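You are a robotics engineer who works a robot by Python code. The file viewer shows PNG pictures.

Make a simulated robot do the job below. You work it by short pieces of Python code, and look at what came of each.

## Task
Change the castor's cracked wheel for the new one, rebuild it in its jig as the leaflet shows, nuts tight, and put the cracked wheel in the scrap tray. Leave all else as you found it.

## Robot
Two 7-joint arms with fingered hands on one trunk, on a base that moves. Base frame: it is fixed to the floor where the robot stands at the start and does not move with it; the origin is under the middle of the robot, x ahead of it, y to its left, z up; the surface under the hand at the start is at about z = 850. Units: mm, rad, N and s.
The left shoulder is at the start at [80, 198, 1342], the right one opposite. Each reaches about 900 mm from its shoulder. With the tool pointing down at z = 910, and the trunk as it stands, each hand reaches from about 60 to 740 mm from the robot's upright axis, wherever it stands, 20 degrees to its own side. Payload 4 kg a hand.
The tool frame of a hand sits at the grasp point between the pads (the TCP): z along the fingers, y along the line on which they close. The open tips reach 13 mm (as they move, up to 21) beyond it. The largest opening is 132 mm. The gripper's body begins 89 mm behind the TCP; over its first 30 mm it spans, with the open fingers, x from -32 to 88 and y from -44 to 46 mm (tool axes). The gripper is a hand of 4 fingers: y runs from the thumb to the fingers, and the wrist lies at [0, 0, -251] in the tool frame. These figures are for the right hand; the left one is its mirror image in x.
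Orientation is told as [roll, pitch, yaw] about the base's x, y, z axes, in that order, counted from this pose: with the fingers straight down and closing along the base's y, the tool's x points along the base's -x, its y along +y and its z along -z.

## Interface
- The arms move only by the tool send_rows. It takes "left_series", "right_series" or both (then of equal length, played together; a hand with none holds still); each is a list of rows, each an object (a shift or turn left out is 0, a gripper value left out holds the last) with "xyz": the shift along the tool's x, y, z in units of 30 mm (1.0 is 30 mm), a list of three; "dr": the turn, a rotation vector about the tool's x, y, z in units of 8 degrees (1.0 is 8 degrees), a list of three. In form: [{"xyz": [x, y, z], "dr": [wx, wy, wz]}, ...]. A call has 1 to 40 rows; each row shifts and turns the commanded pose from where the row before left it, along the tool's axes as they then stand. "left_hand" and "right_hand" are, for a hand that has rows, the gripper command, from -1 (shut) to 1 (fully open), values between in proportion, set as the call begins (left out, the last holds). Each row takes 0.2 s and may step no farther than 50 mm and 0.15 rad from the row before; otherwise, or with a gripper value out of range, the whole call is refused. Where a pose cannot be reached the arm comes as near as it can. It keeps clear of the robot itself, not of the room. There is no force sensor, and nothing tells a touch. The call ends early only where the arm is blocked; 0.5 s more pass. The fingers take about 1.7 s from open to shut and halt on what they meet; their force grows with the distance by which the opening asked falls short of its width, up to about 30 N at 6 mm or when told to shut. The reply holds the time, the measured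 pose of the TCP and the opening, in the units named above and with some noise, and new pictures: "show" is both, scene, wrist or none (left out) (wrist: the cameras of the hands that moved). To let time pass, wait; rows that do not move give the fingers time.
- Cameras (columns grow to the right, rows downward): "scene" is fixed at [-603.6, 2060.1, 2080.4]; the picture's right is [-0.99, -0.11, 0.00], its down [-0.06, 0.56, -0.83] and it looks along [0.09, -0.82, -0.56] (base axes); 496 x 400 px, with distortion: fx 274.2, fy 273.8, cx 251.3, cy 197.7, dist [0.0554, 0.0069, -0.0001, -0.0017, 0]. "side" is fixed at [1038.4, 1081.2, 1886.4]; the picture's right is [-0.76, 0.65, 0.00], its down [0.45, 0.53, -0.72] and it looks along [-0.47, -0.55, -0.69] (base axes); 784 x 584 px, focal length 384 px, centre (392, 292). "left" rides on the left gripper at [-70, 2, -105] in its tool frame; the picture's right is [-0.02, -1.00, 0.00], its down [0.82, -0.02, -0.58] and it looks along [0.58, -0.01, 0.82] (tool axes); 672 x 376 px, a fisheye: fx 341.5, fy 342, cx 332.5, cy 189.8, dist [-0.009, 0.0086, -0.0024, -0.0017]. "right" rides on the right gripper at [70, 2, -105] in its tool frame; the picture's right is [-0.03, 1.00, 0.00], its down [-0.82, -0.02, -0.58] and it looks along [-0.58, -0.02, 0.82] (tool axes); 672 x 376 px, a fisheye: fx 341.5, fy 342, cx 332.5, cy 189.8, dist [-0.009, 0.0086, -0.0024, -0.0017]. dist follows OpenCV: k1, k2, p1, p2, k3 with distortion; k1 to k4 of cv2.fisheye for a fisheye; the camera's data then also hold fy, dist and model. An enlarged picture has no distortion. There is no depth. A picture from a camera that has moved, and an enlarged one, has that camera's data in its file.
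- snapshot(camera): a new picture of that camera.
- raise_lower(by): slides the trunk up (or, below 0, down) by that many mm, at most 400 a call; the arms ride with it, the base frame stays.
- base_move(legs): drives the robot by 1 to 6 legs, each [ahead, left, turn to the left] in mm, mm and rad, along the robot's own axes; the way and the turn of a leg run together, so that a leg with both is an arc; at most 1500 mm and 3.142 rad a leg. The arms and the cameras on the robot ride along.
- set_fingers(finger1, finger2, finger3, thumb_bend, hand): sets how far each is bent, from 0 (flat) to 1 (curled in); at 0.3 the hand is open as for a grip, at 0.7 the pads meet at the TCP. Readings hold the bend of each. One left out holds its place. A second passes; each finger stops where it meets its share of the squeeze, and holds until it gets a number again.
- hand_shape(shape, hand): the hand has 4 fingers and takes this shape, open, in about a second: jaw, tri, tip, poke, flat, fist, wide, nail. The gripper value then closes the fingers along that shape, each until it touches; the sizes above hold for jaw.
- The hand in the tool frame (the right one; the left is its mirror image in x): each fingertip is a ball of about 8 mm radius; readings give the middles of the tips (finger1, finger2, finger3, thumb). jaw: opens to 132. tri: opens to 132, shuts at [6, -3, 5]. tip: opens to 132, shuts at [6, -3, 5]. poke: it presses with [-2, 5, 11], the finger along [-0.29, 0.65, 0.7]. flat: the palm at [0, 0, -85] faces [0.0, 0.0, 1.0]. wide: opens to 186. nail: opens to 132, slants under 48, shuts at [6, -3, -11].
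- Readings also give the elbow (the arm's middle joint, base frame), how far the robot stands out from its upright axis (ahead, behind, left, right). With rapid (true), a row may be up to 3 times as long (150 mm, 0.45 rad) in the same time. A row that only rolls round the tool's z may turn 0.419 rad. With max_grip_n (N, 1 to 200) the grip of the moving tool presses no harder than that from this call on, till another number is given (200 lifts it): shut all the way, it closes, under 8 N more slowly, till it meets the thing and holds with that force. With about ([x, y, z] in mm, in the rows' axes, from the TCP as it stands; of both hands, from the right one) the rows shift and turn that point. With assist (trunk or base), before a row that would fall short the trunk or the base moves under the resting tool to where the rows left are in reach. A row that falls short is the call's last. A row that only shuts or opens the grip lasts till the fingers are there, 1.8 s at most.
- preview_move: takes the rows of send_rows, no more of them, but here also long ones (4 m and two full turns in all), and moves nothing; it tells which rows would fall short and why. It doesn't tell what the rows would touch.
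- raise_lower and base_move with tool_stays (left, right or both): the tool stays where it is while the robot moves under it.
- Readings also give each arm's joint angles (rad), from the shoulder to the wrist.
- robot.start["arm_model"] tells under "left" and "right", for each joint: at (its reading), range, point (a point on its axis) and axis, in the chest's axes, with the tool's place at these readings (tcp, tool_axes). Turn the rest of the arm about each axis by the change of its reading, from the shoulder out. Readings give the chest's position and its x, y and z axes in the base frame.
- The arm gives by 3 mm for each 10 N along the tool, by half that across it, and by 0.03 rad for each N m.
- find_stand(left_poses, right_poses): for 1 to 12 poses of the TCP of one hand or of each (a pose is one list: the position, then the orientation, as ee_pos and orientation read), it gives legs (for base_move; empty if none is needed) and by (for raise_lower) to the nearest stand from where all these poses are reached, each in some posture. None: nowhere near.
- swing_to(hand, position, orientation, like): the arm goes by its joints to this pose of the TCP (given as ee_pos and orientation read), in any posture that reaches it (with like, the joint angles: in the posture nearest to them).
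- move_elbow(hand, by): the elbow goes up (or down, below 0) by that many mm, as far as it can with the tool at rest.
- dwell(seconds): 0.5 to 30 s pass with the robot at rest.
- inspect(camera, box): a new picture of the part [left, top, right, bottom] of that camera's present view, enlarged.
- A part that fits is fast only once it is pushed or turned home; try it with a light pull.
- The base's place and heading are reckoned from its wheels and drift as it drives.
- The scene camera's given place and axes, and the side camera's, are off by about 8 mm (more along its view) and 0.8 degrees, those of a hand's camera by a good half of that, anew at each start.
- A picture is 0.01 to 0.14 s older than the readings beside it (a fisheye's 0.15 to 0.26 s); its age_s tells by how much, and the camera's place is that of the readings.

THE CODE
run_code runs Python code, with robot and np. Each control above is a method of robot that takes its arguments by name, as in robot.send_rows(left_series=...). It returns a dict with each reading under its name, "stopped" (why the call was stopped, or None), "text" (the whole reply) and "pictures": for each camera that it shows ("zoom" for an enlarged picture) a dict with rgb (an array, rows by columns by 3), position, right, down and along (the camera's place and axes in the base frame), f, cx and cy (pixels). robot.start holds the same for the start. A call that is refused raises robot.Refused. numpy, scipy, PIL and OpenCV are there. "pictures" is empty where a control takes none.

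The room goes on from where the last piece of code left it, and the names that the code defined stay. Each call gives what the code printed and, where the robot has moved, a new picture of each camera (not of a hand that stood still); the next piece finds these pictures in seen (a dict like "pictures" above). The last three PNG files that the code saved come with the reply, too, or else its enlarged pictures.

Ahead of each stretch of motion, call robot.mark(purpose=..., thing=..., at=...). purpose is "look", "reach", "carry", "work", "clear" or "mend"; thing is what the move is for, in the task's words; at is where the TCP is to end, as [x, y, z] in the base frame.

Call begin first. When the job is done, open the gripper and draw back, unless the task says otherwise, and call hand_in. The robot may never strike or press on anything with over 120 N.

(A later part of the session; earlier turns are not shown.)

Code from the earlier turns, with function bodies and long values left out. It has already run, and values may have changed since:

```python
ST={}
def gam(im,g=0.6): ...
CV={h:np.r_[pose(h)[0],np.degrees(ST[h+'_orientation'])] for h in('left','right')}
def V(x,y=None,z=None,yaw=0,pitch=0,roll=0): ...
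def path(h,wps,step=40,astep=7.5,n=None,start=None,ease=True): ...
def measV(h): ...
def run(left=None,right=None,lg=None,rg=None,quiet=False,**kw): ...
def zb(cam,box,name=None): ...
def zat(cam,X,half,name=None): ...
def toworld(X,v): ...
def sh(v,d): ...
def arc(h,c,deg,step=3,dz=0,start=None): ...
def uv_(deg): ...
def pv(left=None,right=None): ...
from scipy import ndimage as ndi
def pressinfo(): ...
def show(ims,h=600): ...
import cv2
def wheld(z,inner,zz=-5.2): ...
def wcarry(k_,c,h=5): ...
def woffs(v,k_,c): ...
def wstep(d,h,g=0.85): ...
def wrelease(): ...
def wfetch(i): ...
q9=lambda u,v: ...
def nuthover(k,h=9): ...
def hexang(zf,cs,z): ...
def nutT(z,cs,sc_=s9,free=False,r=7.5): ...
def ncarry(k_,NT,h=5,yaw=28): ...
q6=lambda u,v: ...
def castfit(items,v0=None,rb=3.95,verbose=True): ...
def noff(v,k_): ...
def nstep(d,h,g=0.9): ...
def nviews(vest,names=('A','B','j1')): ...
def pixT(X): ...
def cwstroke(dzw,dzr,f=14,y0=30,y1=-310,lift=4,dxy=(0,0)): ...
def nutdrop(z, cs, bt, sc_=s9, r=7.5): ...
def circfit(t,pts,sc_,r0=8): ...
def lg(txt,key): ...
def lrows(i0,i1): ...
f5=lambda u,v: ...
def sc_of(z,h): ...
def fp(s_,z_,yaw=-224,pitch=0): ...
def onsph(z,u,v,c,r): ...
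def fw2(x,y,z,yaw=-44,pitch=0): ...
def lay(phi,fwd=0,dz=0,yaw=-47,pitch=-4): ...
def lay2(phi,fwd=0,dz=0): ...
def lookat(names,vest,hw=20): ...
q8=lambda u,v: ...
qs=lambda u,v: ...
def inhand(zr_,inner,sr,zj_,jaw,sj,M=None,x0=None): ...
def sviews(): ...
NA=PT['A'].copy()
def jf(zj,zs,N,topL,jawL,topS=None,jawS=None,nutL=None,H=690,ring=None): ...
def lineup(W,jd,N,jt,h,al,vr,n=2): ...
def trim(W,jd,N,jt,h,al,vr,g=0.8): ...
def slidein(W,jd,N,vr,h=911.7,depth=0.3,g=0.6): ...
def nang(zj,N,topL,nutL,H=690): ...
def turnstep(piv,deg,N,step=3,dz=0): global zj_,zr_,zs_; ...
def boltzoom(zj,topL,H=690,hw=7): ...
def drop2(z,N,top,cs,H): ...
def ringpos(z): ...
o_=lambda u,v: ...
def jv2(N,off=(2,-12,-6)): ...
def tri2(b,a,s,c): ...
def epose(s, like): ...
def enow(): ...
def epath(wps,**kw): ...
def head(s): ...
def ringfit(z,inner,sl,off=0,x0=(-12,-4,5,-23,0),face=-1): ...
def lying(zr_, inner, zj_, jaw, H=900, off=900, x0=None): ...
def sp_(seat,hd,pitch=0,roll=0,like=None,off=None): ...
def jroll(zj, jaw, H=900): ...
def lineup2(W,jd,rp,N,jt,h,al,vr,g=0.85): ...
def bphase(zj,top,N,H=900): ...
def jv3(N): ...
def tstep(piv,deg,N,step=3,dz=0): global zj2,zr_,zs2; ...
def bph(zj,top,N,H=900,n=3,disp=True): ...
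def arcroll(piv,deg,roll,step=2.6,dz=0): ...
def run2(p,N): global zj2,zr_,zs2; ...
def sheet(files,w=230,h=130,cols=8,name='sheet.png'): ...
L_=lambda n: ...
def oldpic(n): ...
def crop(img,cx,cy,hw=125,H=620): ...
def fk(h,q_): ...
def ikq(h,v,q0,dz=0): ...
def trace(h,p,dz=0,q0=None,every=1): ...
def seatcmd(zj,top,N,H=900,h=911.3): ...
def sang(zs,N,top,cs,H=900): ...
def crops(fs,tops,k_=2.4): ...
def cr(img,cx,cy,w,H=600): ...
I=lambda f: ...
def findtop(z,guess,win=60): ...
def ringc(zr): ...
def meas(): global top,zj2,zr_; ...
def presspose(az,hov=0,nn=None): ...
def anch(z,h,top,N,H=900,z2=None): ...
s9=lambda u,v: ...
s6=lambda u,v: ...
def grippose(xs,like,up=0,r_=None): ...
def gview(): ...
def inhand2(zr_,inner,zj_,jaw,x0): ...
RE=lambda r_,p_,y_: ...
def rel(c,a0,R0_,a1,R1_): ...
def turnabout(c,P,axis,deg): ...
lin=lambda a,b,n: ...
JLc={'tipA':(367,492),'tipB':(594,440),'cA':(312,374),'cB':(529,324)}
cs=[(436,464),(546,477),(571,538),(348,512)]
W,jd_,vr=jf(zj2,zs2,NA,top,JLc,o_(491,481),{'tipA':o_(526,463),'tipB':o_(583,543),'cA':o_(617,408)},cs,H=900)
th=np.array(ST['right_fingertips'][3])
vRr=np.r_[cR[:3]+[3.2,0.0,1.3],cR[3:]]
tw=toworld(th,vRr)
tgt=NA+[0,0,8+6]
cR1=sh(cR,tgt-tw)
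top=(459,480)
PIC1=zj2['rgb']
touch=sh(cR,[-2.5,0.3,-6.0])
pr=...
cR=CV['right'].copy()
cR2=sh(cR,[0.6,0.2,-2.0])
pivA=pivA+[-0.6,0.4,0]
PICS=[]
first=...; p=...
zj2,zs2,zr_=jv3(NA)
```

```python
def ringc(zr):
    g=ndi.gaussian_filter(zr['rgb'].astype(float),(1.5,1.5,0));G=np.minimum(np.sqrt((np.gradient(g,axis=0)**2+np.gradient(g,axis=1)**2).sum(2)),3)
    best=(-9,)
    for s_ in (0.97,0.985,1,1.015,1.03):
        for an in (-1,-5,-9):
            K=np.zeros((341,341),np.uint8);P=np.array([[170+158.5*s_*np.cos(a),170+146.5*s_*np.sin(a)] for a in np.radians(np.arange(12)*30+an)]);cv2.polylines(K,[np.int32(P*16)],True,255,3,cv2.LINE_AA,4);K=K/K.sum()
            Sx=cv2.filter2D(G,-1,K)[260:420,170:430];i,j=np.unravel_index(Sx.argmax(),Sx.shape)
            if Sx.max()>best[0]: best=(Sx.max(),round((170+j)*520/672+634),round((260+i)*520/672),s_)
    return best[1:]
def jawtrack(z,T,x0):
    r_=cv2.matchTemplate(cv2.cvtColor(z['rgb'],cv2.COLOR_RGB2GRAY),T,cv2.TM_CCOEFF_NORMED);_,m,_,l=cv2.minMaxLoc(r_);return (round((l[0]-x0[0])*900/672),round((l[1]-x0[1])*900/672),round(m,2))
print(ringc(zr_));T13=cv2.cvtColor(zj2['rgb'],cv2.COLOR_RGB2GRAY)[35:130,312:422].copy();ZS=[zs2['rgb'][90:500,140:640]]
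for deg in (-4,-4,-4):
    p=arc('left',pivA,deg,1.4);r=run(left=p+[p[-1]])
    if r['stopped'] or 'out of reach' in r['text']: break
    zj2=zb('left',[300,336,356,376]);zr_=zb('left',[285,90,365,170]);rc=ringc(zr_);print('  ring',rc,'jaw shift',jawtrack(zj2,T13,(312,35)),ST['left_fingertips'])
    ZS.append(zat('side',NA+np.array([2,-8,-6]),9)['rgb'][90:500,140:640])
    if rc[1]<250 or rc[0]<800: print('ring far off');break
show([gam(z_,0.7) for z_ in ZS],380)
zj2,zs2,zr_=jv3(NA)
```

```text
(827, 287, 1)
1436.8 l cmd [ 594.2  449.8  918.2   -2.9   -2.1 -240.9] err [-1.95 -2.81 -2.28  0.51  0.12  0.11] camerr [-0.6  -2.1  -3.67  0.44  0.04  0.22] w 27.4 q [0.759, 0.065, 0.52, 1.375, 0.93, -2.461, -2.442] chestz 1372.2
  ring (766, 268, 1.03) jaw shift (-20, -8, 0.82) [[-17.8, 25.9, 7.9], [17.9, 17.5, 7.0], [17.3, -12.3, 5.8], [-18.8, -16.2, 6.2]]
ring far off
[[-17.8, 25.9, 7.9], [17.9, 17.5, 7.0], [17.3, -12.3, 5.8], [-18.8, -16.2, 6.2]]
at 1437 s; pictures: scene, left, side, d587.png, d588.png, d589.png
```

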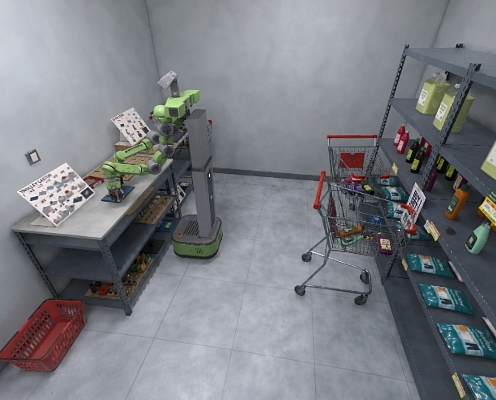

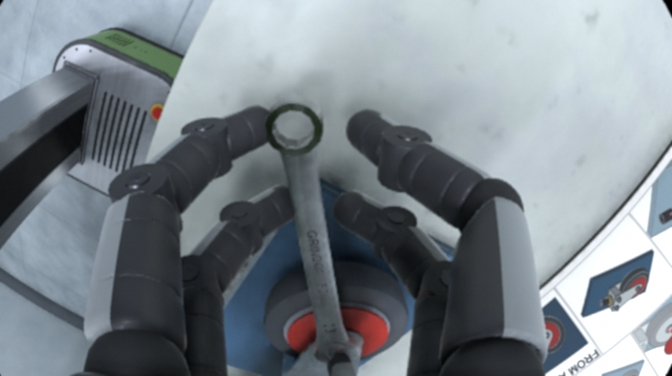

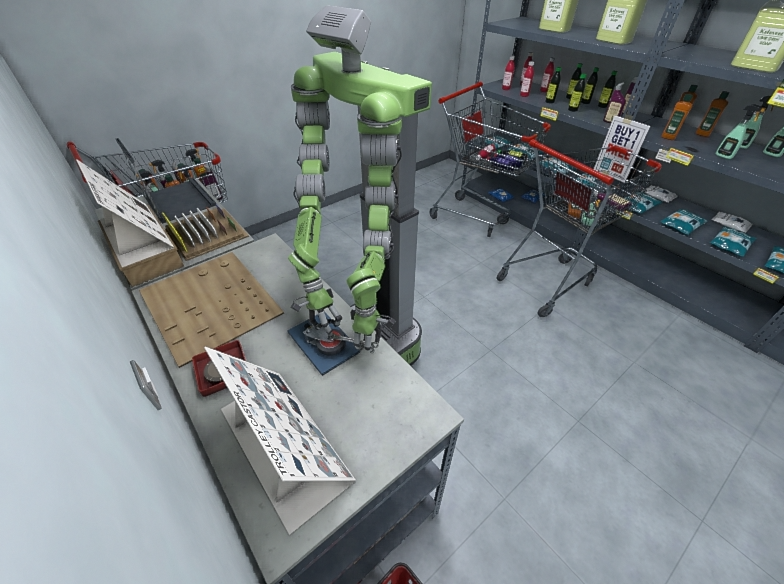

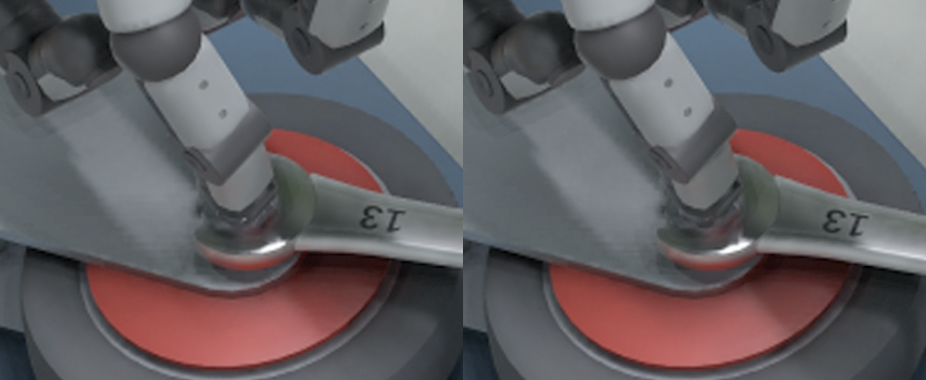

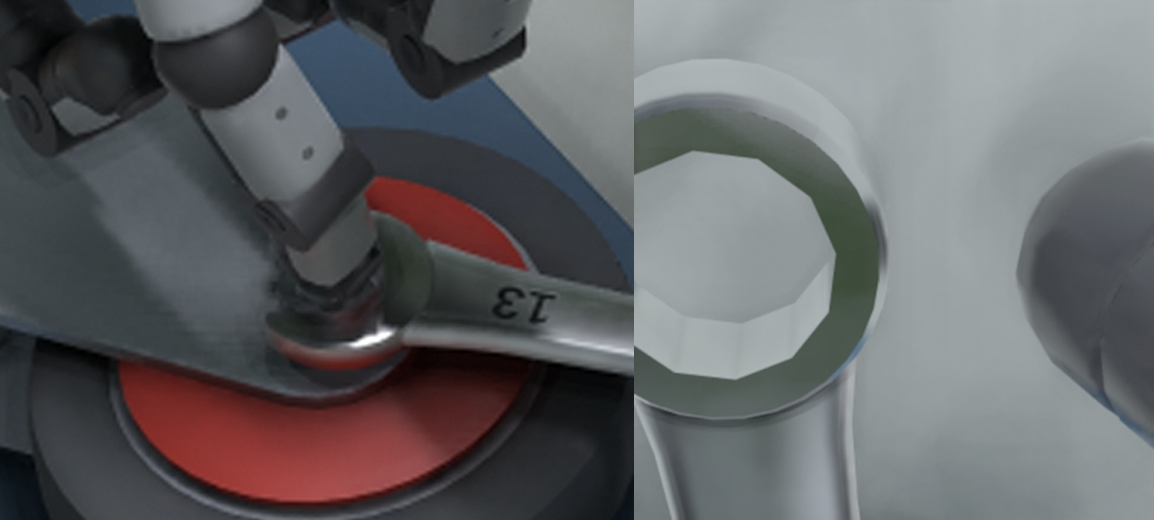

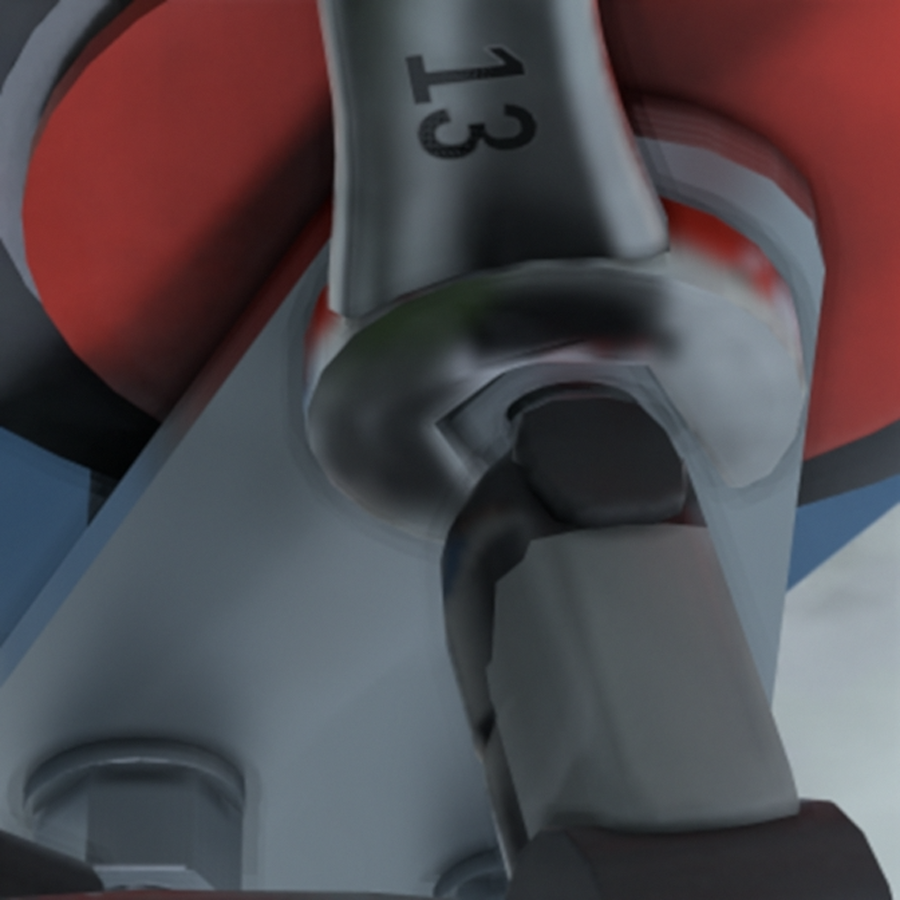

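```python
p=arc('left',pivA+[0.5,0,0],7.0,1.2);run(left=p+[p[-1]]);zr_=zb('left',[285,90,365,170]);rc=ringc(zr_);print(rc,ST['left_fingertips'])
cR=CV['right'].copy();cRp=cR.copy();pr=[sh(cR,[0,-0.5,4]),sh(cR,[0,-1.3,9]),sh(cR,[1.5,-2,16]),sh(cR,[2,-3,22])]
robot.mark(purpose='clear',thing='right thumb (off the axle bolt)',at=list(map(float,pr[-1][:3].round(0))))
run(right=pr+[pr[-1]]*2)
top=(520,500);ph,rc=meas()
zj2,zs2,zr_=jv3(NA)
show([cr(PIC1,457*672/900,425*672/900,148),cr(zj2['rgb'],(top[0]-2)*672/900,(top[1]-55)*672/900,148)],600)
```

```text
1438.7 l cmd [ 581.2  440.6  918.2   -2.9   -2.1 -233.9] err [ 0.25  1.66 -0.78  0.11  0.3   0.16] camerr [ 1.24  2.7  -0.62  0.07  0.22  0.16] w 19.0 q [0.768, -0.005, 0.574, 1.407, 0.948, -2.485, -2.311] chestz 1371.6
(857, 304, 1) [[-18.2, 18.3, 7.1], [18.7, 11.7, 6.9], [17.7, -13.1, 6.0], [-18.8, -16.2, 6.2]]
1440.2 r cmd [662.6 335.3 941.9 -32.2   6.9 180.8] err [ 3.8  -3.    0.21 -0.06  0.04 -0.16] camerr [ 3.79 -3.72  0.65 -0.09 -0.05 -0.12] w 0.2 q [-0.89, 0.703, 0.506, 0.276, 0.637, -1.161, 2.62] chestz 1371.9
bolt phase (np.float64(0.21), np.float64(12.7), array([242., 244.]))
  yaw -233.9 top (482, 498) ring (896, 309, 1) phase 12.7
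[[-17.6, 15.1, 6.3], [17.6, 10.0, 6.2], [18.4, -14.1, 6.9], [-18.5, -16.2, 3.3]]
at 1440 s; pictures: scene, right, left, side, d590.png, d591.png, d592.png
```

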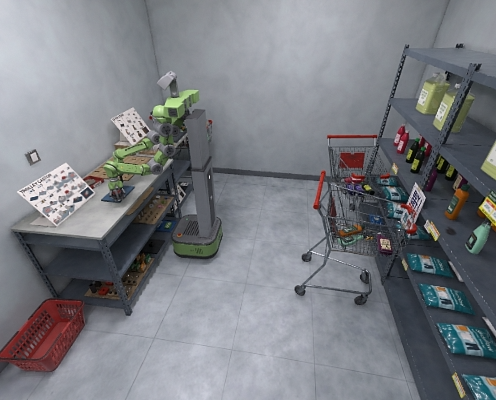

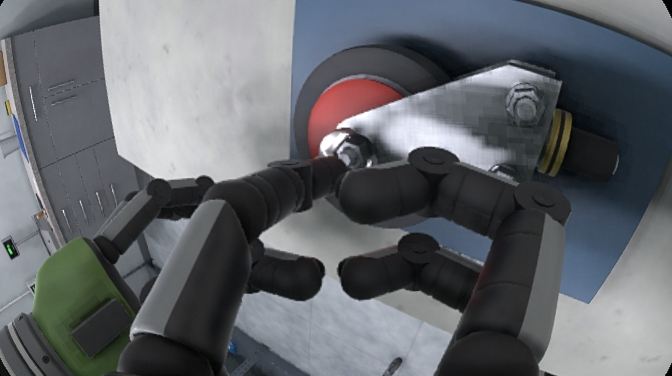

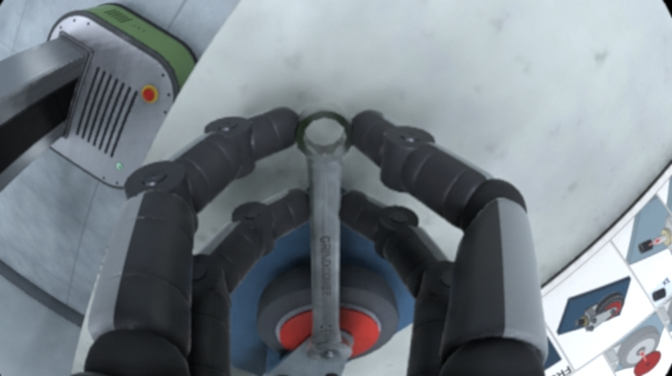

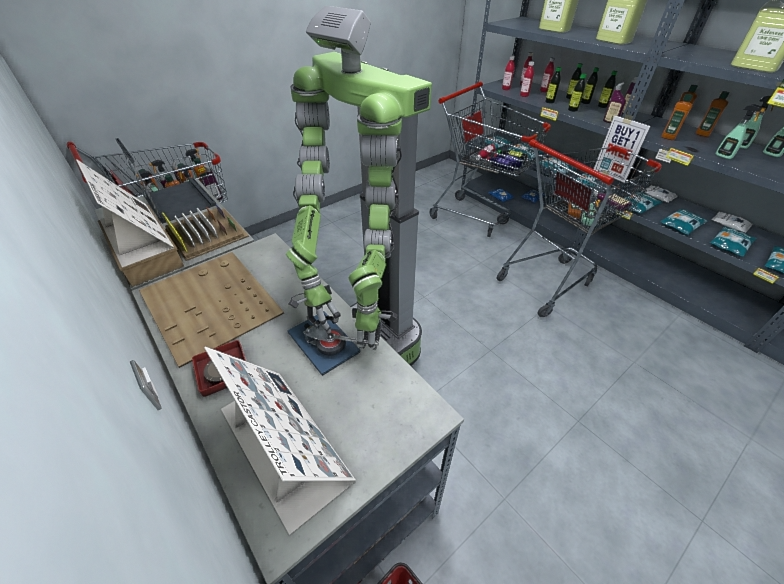

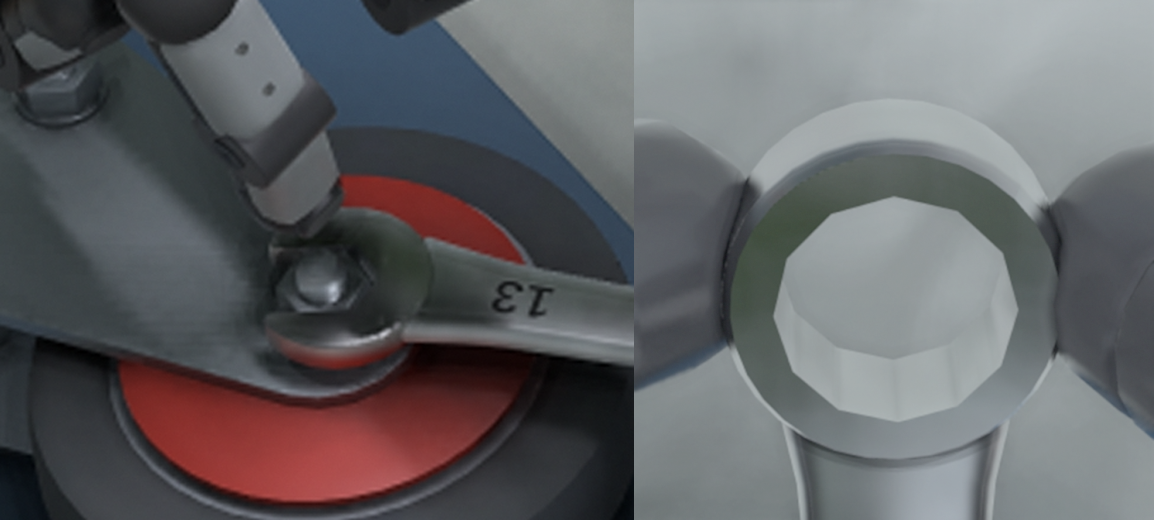

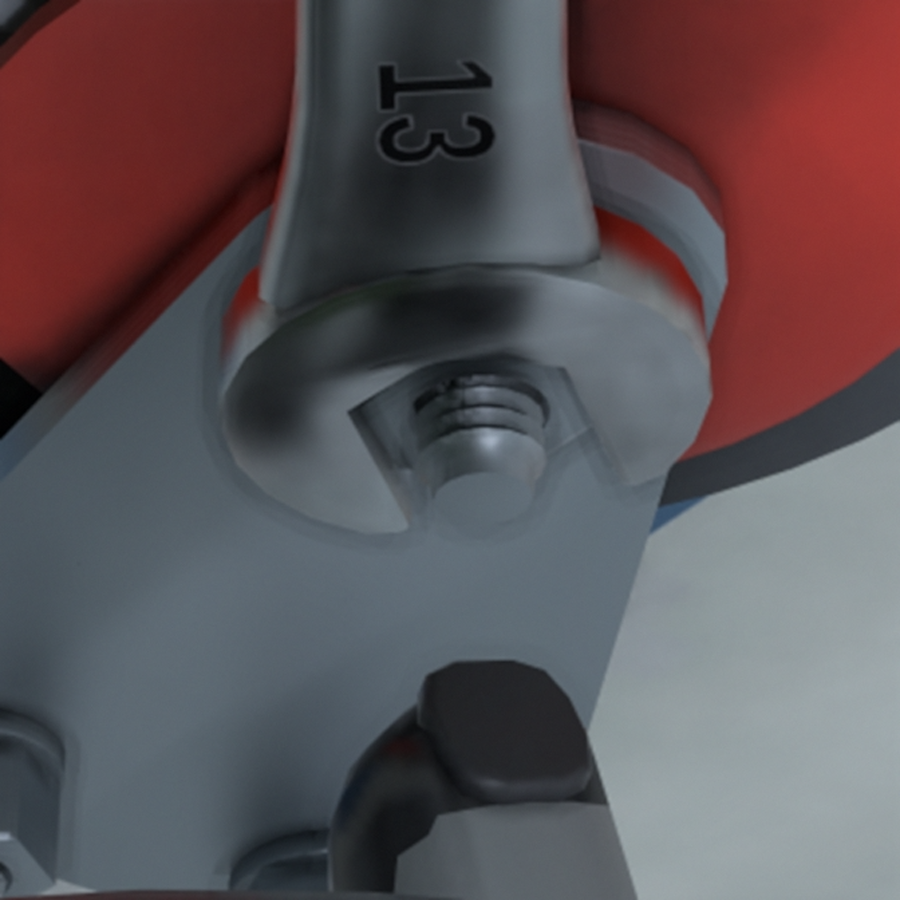

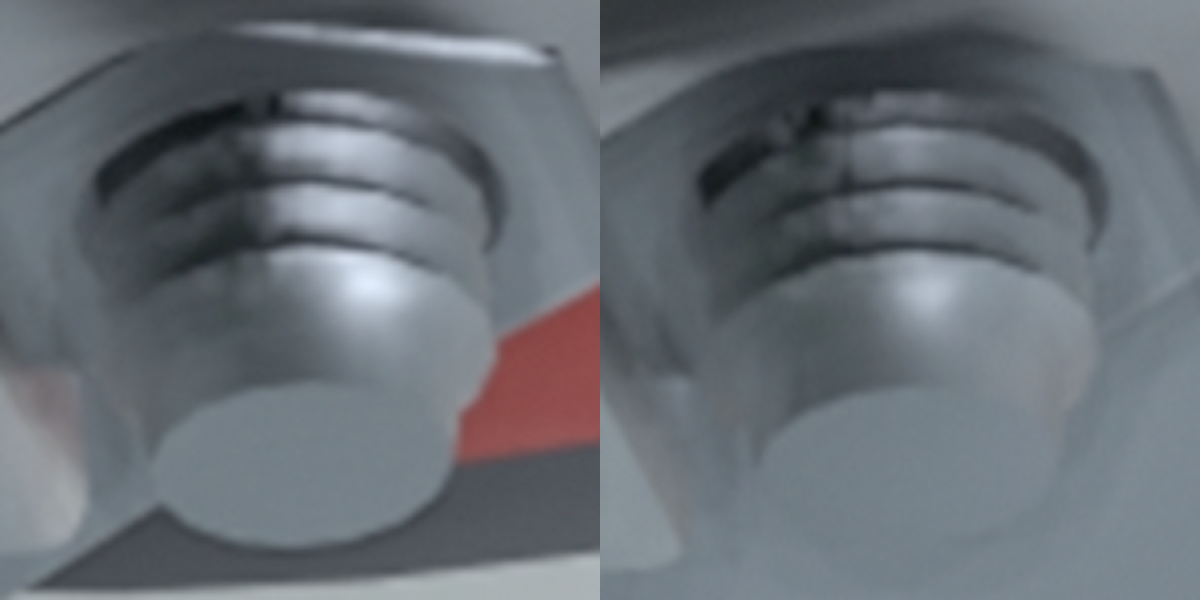

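```python
cR=CV['right'].copy();fin=sh(cRp,[0.8,0.4,-3.0])
pr=[sh(cRp,[1.4,-2,15]),sh(cRp,[0.9,-1.3,10]),sh(cRp,[0.8,-0.7,5]),sh(cRp,[0.8,-0.1,0.5]),fin]
robot.mark(purpose='work',thing='axle bolt (hold it with the thumb)',at=list(map(float,fin[:3].round(0))))
run(right=pr+[fin]*2);pressinfo()
zj2=zb('left',[300,336,356,376]);PICS=[zj2['rgb']];ZS=[zat('side',NA+np.array([2,-8,-6]),9)['rgb'][90:500,140:640]];print(ringc(zb('left',[285,90,365,170])))
robot.mark(purpose='work',thing='nut A (last pull with the spanner)',at=list(map(float,(arc('left',pivA,-12,99)[-1][:3]).round(0))))
for i,deg in enumerate((-4,-3,-3,-3)):
    p=arc('left',pivA,deg,1.0);r=run(left=p+[p[-1]],max_grip_n=28)
    if r['stopped'] or 'out of reach' in r['text']: break
    zj2=zb('left',[300,336,356,376]);zr_=zb('left',[285,90,365,170]);rc=ringc(zr_);print('  ring',rc,'jaw shift',jawtrack(zj2,T13,(312,35)),ST['left_fingertips']);pressinfo()
    ZS.append(zat('side',NA+np.array([2,-8,-6]),9)['rgb'][90:500,140:640])
    if rc[1]<250 or rc[0]<800 or ST['left_fingertips'][0][1]>22: print('ring far off');break
show([gam(z_,0.7) for z_ in ZS],305)
zj2,zs2,zr_=jv3(NA)
```

```text
1442.1 r cmd [661.4 338.7 916.9 -32.2   6.9 180.8] err [ 4.2  -0.8  12.31 -0.7   0.56 -0.33] camerr [ 5.24 -1.53 13.02 -0.68  0.47 -0.29] w 0.2 q [-0.895, 0.798, 0.365, 0.253, 0.625, -1.07, 2.566] chestz 1371.9
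 defl [-0.4  1.  10.1 -0.6  0.6 -0.3] force [-0. 21. 45.] thumb [0.0, 1.0, 4.7] meas z 929.2
(892, 313, 1)
1443.5 l cmd [ 588.5  446.   918.2   -2.9   -2.1 -237.9] err [-3.5  -0.04 -3.08  0.39  0.07 -0.08] camerr [-1.7  -0.49 -3.18  0.33 -0.06  0.1 ] w 20.3 q [0.763, 0.033, 0.545, 1.384, 0.934, -2.47, -2.391] chestz 1372.0
  ring (831, 299, 1) jaw shift (8, 1, 0.99) [[-17.8, 18.4, 7.0], [17.8, 11.6, 7.0], [18.2, -12.8, 4.9], [-18.3, -17.3, 6.5]]
 defl [-0.8 -0.5 11.  -0.6  0.7 -0.2] force [-2. 14. 47.] thumb [0.0, 0.4, 6.1] meas z 930.1
1444.5 l cmd [ 594.2  449.8  918.2   -2.9   -2.1 -240.9] err [-4.54 -1.75 -2.48  0.39  0.35  0.52] camerr [-2.12 -0.3  -2.37  0.37  0.12  0.53] w 23.8 q [0.764, 0.059, 0.529, 1.37, 0.932, -2.461, -2.442] chestz 1370.9
  ring (781, 296, 1) jaw shift (27, -7, 0.93) [[-17.6, 21.8, 8.0], [17.8, 13.7, 8.8], [18.2, -10.4, 5.7], [-18.3, -17.3, 6.5]]
 defl [-1.2 -0.8 10.6 -0.7  0.7 -0.2] force [-5. 12. 44.] thumb [0.1, -0.3, 5.9] meas z 929.7
ring far off
[[-17.6, 21.8, 8.0], [17.8, 13.7, 8.8], [18.2, -10.4, 5.7], [-18.3, -17.3, 6.5]]
at 1444 s; pictures: scene, right, left, side, d593.png, d594.png, d595.png
```

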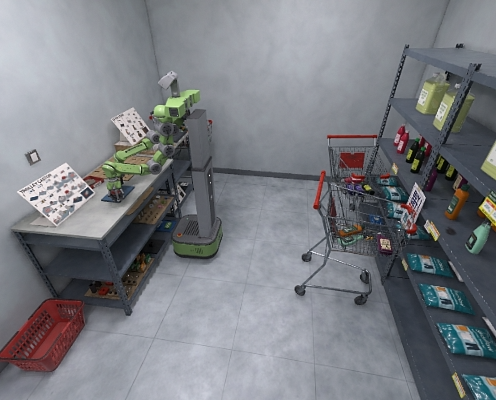

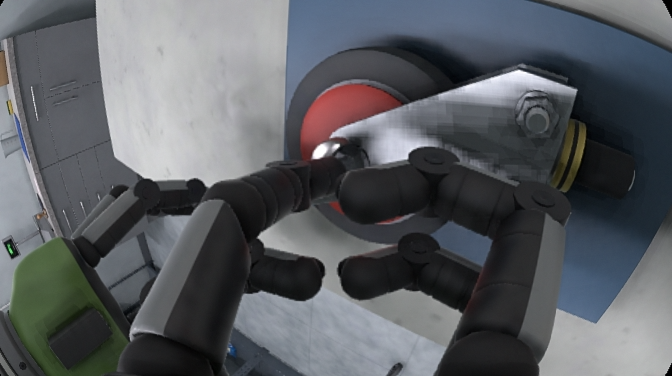

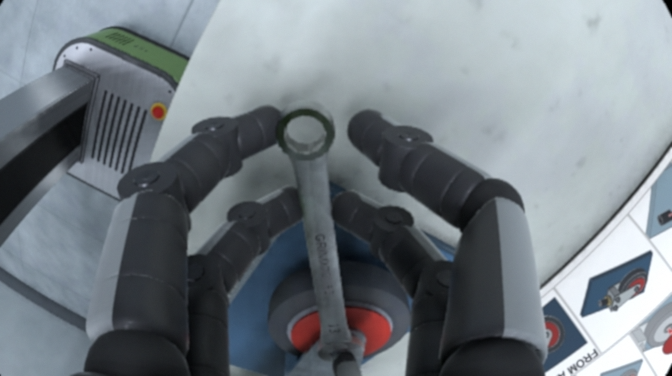

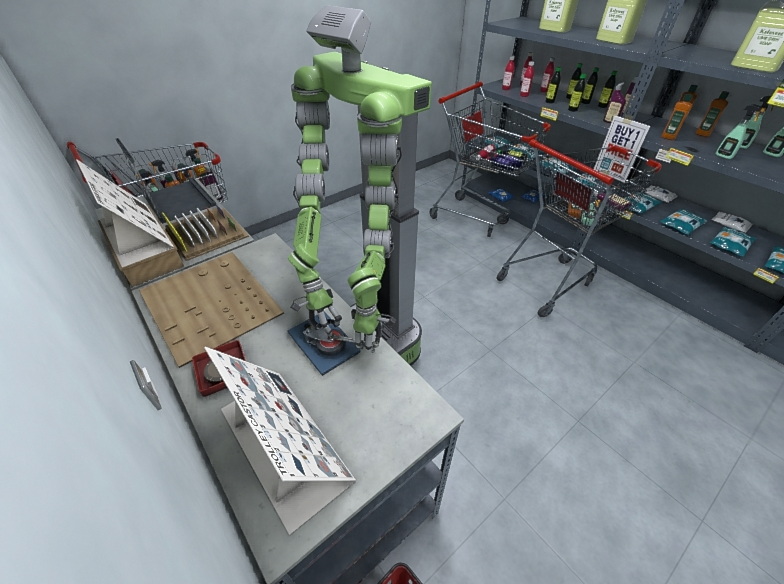

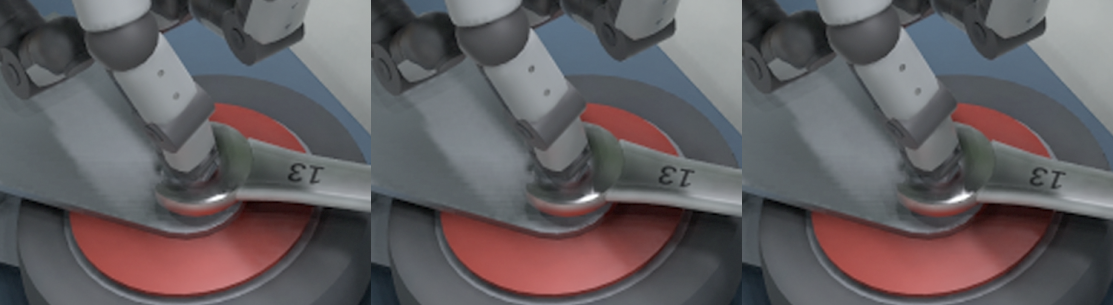

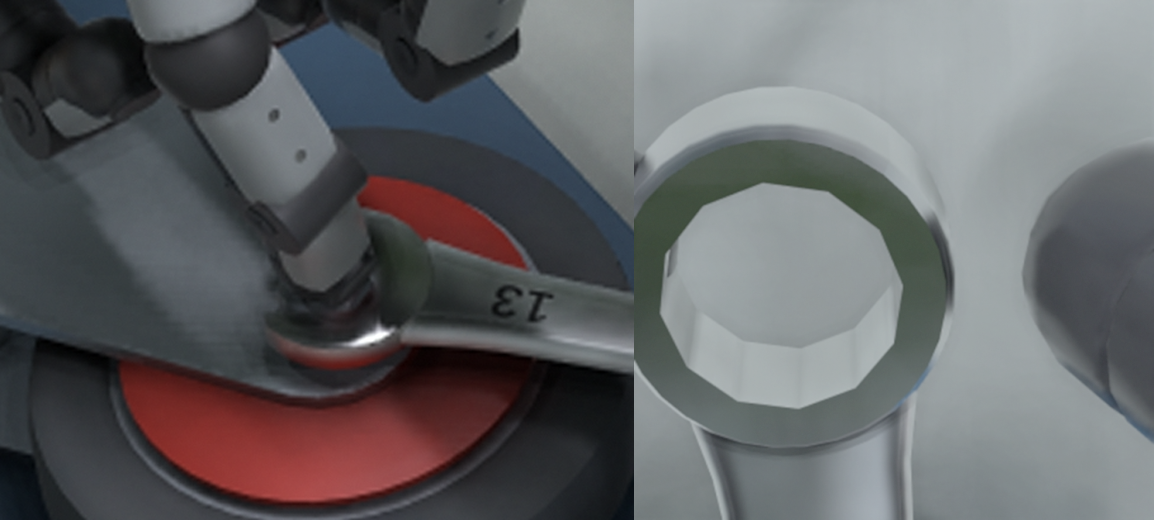

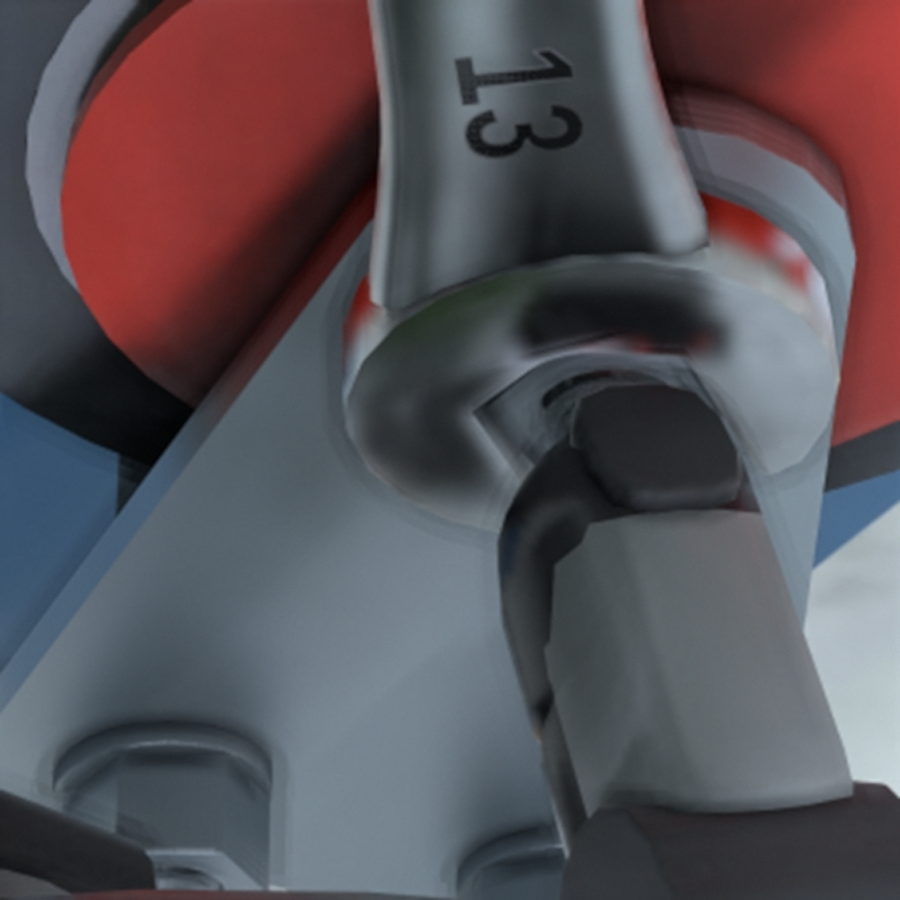

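```python
p=arc('left',pivA+[0.5,0,0],7.0,1.2);run(left=p+[p[-1]]);run(left=[CV['left']],max_grip_n=14,quiet=True);print(ringc(zb('left',[285,90,365,170])),ST['left_fingertips'])
cR=CV['right'].copy();pr=[sh(cR,[0,-0.6,5]),sh(cR,[0,-1.5,12]),sh(cR,[1,-4,24]),sh(cR,[1,-14,42])]
PARK=V(500,-385,1060,200,0,0)
pr+=path('right',[V(650,150,1005,183,6,-26),V(590,-150,1045,192,3,-10),PARK],step=47,start=pr[-1])
if pv(right=pr):
    robot.mark(purpose='clear',thing='right hand (away from the castor)',at=[500.,-385.,1060.])
    run(right=pr+[pr[-1]])
top=(482,498);ph,rc=meas()
robot.mark(purpose='work',thing='nut A (seat the bolt head square)',at=list(map(float,(arc('left',pivA,-22,99)[-1][:3]).round(0))))
for deg in (-12,-8):
    p=arc('left',pivA,deg,2.0);r=run(left=p+[p[-1]]*2)
    if r['stopped'] or 'out of reach' in r['text']: break
    ph,rc=meas()
    if rc[1]<250 or abs(rc[0]-905)>60: print('ring far off');break
zj2,zs2,zr_=jv3(NA)
```

```text
1446.3 l cmd [ 581.2  440.6  918.2   -2.9   -2.1 -233.9] err [-0.06  0.33 -0.38  0.22  0.01  0.16] camerr [ 2.27  0.84 -2.75  0.06 -0.07  0.2 ] w 17.5 q [0.763, -0.005, 0.574, 1.401, 0.934, -2.477, -2.316] chestz 1371.7
(896, 313, 1) [[-18.0, 14.6, 6.6], [18.6, 10.0, 6.3], [18.0, -14.6, 4.7], [-18.3, -16.1, 4.9]]
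right hand would fall short: row 16, 17, 18, 19, 21 (row 16: joint 3, 6 at its end (1 is at the shoulder); short by 19.0 mm and 0.017 rad; no clear posture reaches the last pose from here; it does with the base 0.0 mm ahead and 200.0 to the left; it does with the tool turned by [0.175, -0.489, 0.0] rad about the base axes; with 
bolt phase (np.float64(0.37), np.float64(18.1), array([272., 228.]))
  yaw -233.9 top (560, 423) ring (896, 313, 1) phase 18.1
1448.7 l cmd [ 604.2  455.2  918.2   -2.9   -2.1 -245.9] err [-4.92 -2.79 -0.58  0.85  0.24  0.36] camerr [-2.99 -1.7  -1.26  0.78  0.08  0.43] w 32.1 q [0.757, 0.103, 0.51, 1.337, 0.925, -2.449, -2.531] chestz 1372.2
bolt phase (np.float64(0.18), np.float64(8.5), array([235., 250.]))
  yaw -245.9 top (636, 376) ring (909, 233, 0.985) phase 8.5
ring far off
[[-18.3, 31.1, 9.3], [18.0, 20.1, 8.5], [18.1, -10.2, 5.6], [-18.3, -16.1, 4.9]]
at 1449 s; pictures: scene, left, side, d596.png, d597.png
```

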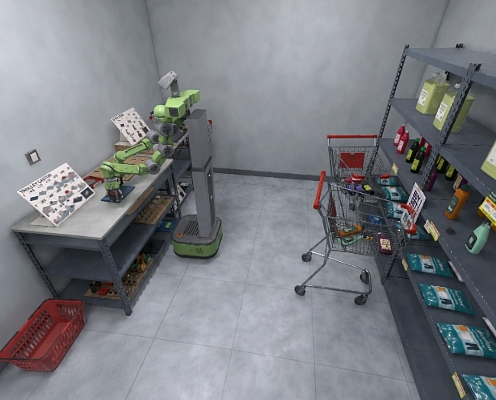

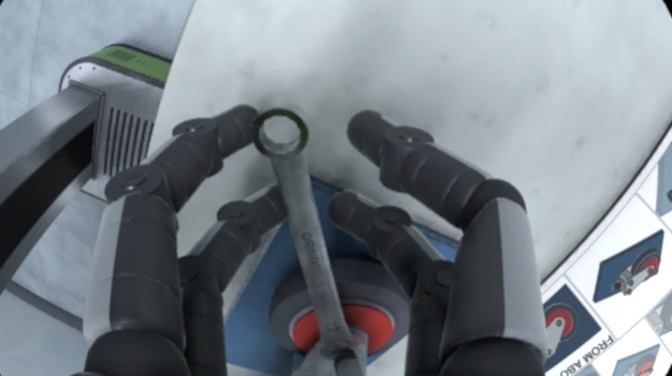

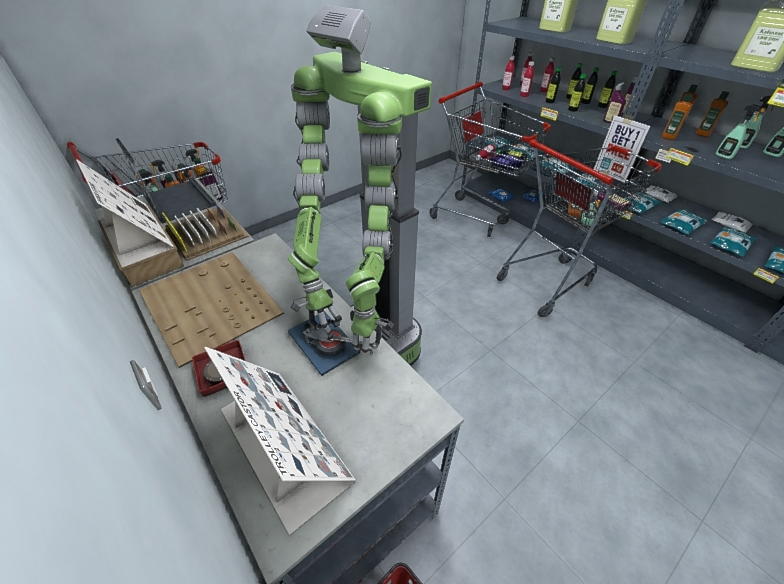

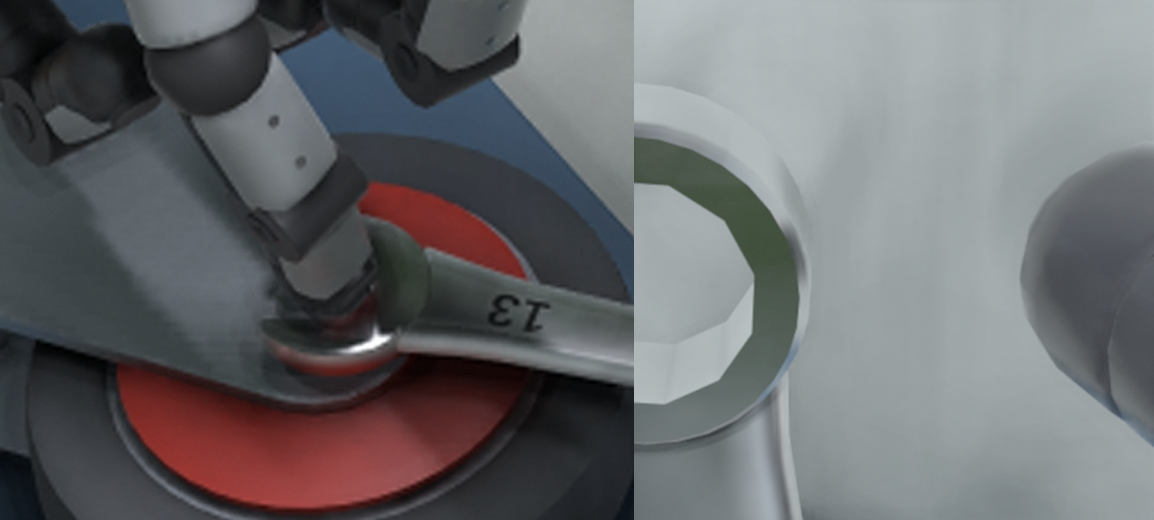

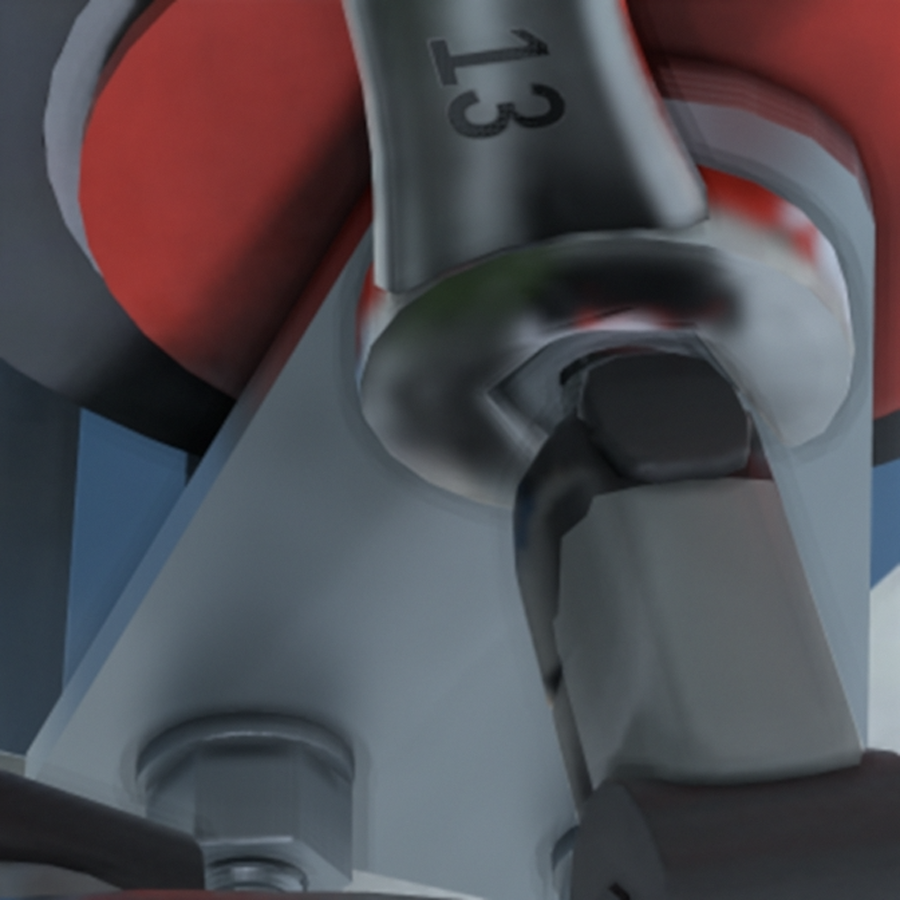

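```python
robot.mark(purpose='mend',thing='spanner (ease off)',at=[582.,442.,917.])
p=arc('left',pivA+[0.8,0.4,0],11.0,1.0);run(left=p+[p[-1]]*2);rc=ringc(zb('left',[285,90,365,170]));print(rc,ST['left_fingertips'])
cR=CV['right'].copy();pr=[sh(cR,[0,-0.6,5]),sh(cR,[0,-1.5,12]),sh(cR,[1,-4,24]),sh(cR,[1,-14,42])]
ok=False
for PARK in (V(640,-370,1045,232,12,12),V(715,-337,1058,239.7,17.9,21.2)):
    p2=path('right',[V(680,130,1000,187,7,-26),V(700,-130,1030,215,11,0),PARK],step=47,start=pr[-1])
    if pv(right=pr+p2): ok=True;break
robot.mark(purpose='clear',thing='right hand (away from the castor)',at=list(map(float,PARK[:3])))
run(right=(pr+p2+[p2[-1]]) if ok else pr+[pr[-1]]*2)
zj2,zs2,zr_=jv3(NA);print(ringc(zr_))
```

```text
1452.0 l cmd [ 583.   441.8  918.2   -2.9   -2.1 -234.9] err [ 2.35  4.47 -0.98 -0.01  0.35 -0.16] camerr [ 4.    4.07 -2.02  0.    0.22 -0.15] w 15.7 q [0.768, 0.01, 0.572, 1.384, 0.93, -2.463, -2.351] chestz 1371.5
(903, 231, 1.03) [[-18.5, 15.0, 6.5], [18.1, 4.1, 3.2], [18.0, -12.3, 6.0], [-18.3, -16.1, 4.9]]
every row is in reach
1457.3 r cmd [ 640. -370. 1045.   12.   12.  232.] err [ 1.5  -1.    2.6   0.09  0.2  -0.46] camerr [-0.08 -2.48  2.22  0.03  0.2  -0.56] w 0.2 q [0.405, -0.744, 1.59, 1.258, 1.014, -2.332, 1.21] chestz 1372.2
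[[-18.5, 15.0, 6.5], [18.1, 4.1, 3.2], [18.0, -12.3, 6.0], [-18.3, -16.1, 4.9]]
(902, 293, 1.03)
at 1457 s; pictures: scene, right, left, side, d598.png, d599.png
```

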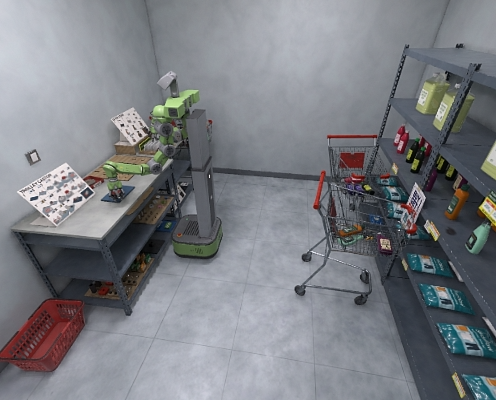

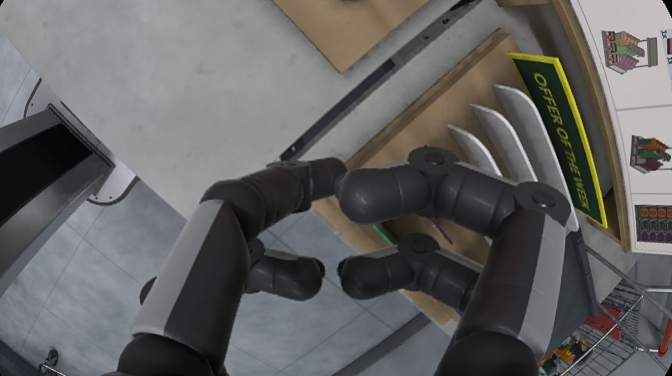

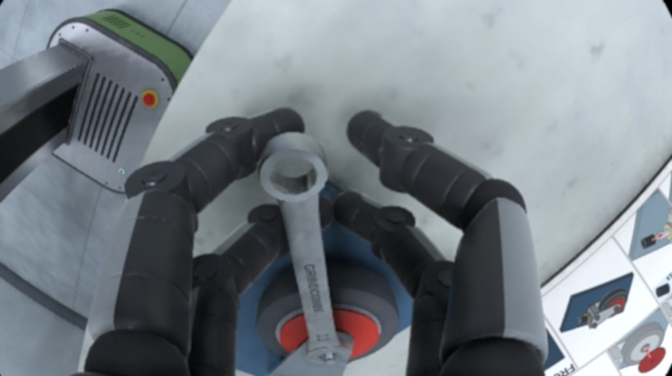

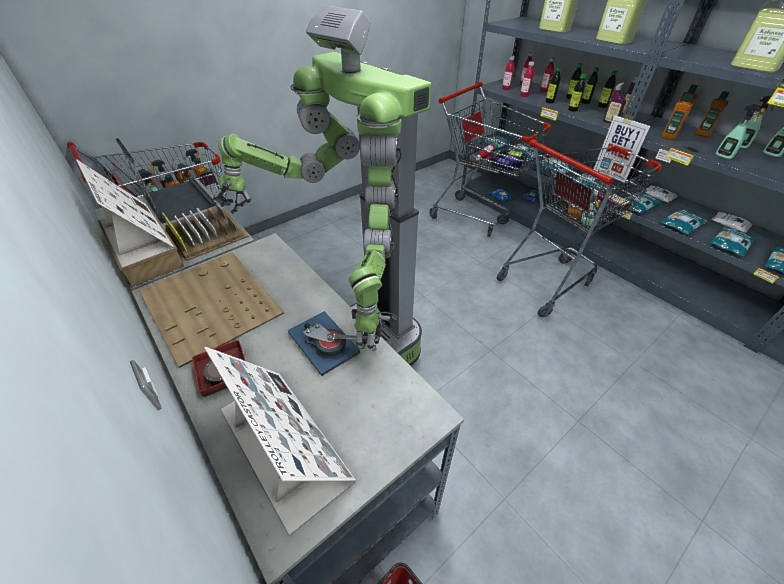

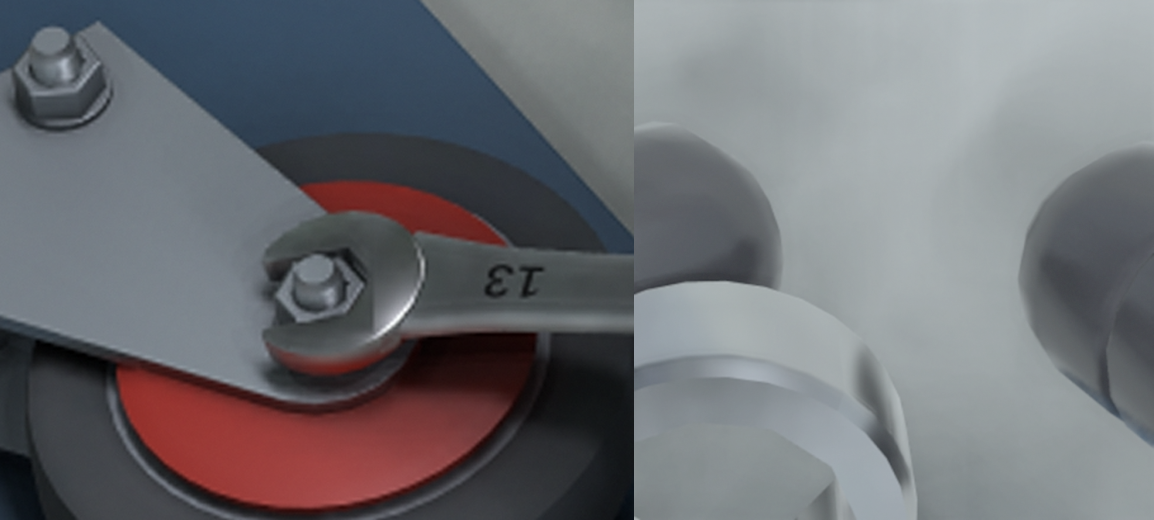

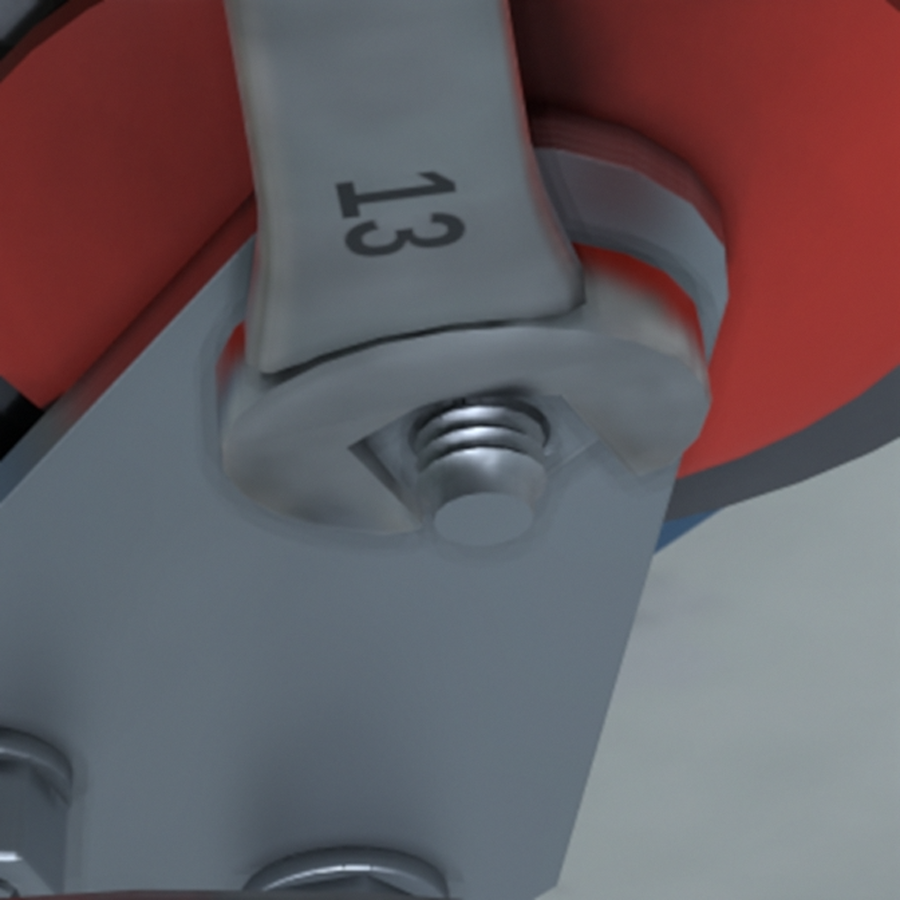

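```python
zr=zb('left',[245,125,345,225]);zf2=zb('left',[250,165,370,260]);zj=zb('left',[290,326,360,376])
show([gam(zr['rgb'],0.75),zj['rgb']],900)
zs=zat('side',np.array([590,440,925]),30);zc=zat('scene',np.array([600,430,925]),50);show([gam(zs['rgb'],0.65),gam(zc['rgb'],0.65)],690);show([gam(zf2['rgb'],0.6)],700);print(ST['left_bend'])
```

```text
[0.66, 0.73, 0.68, 0.64]
at 1457 s; pictures: d600.png, d601.png, d602.png
```

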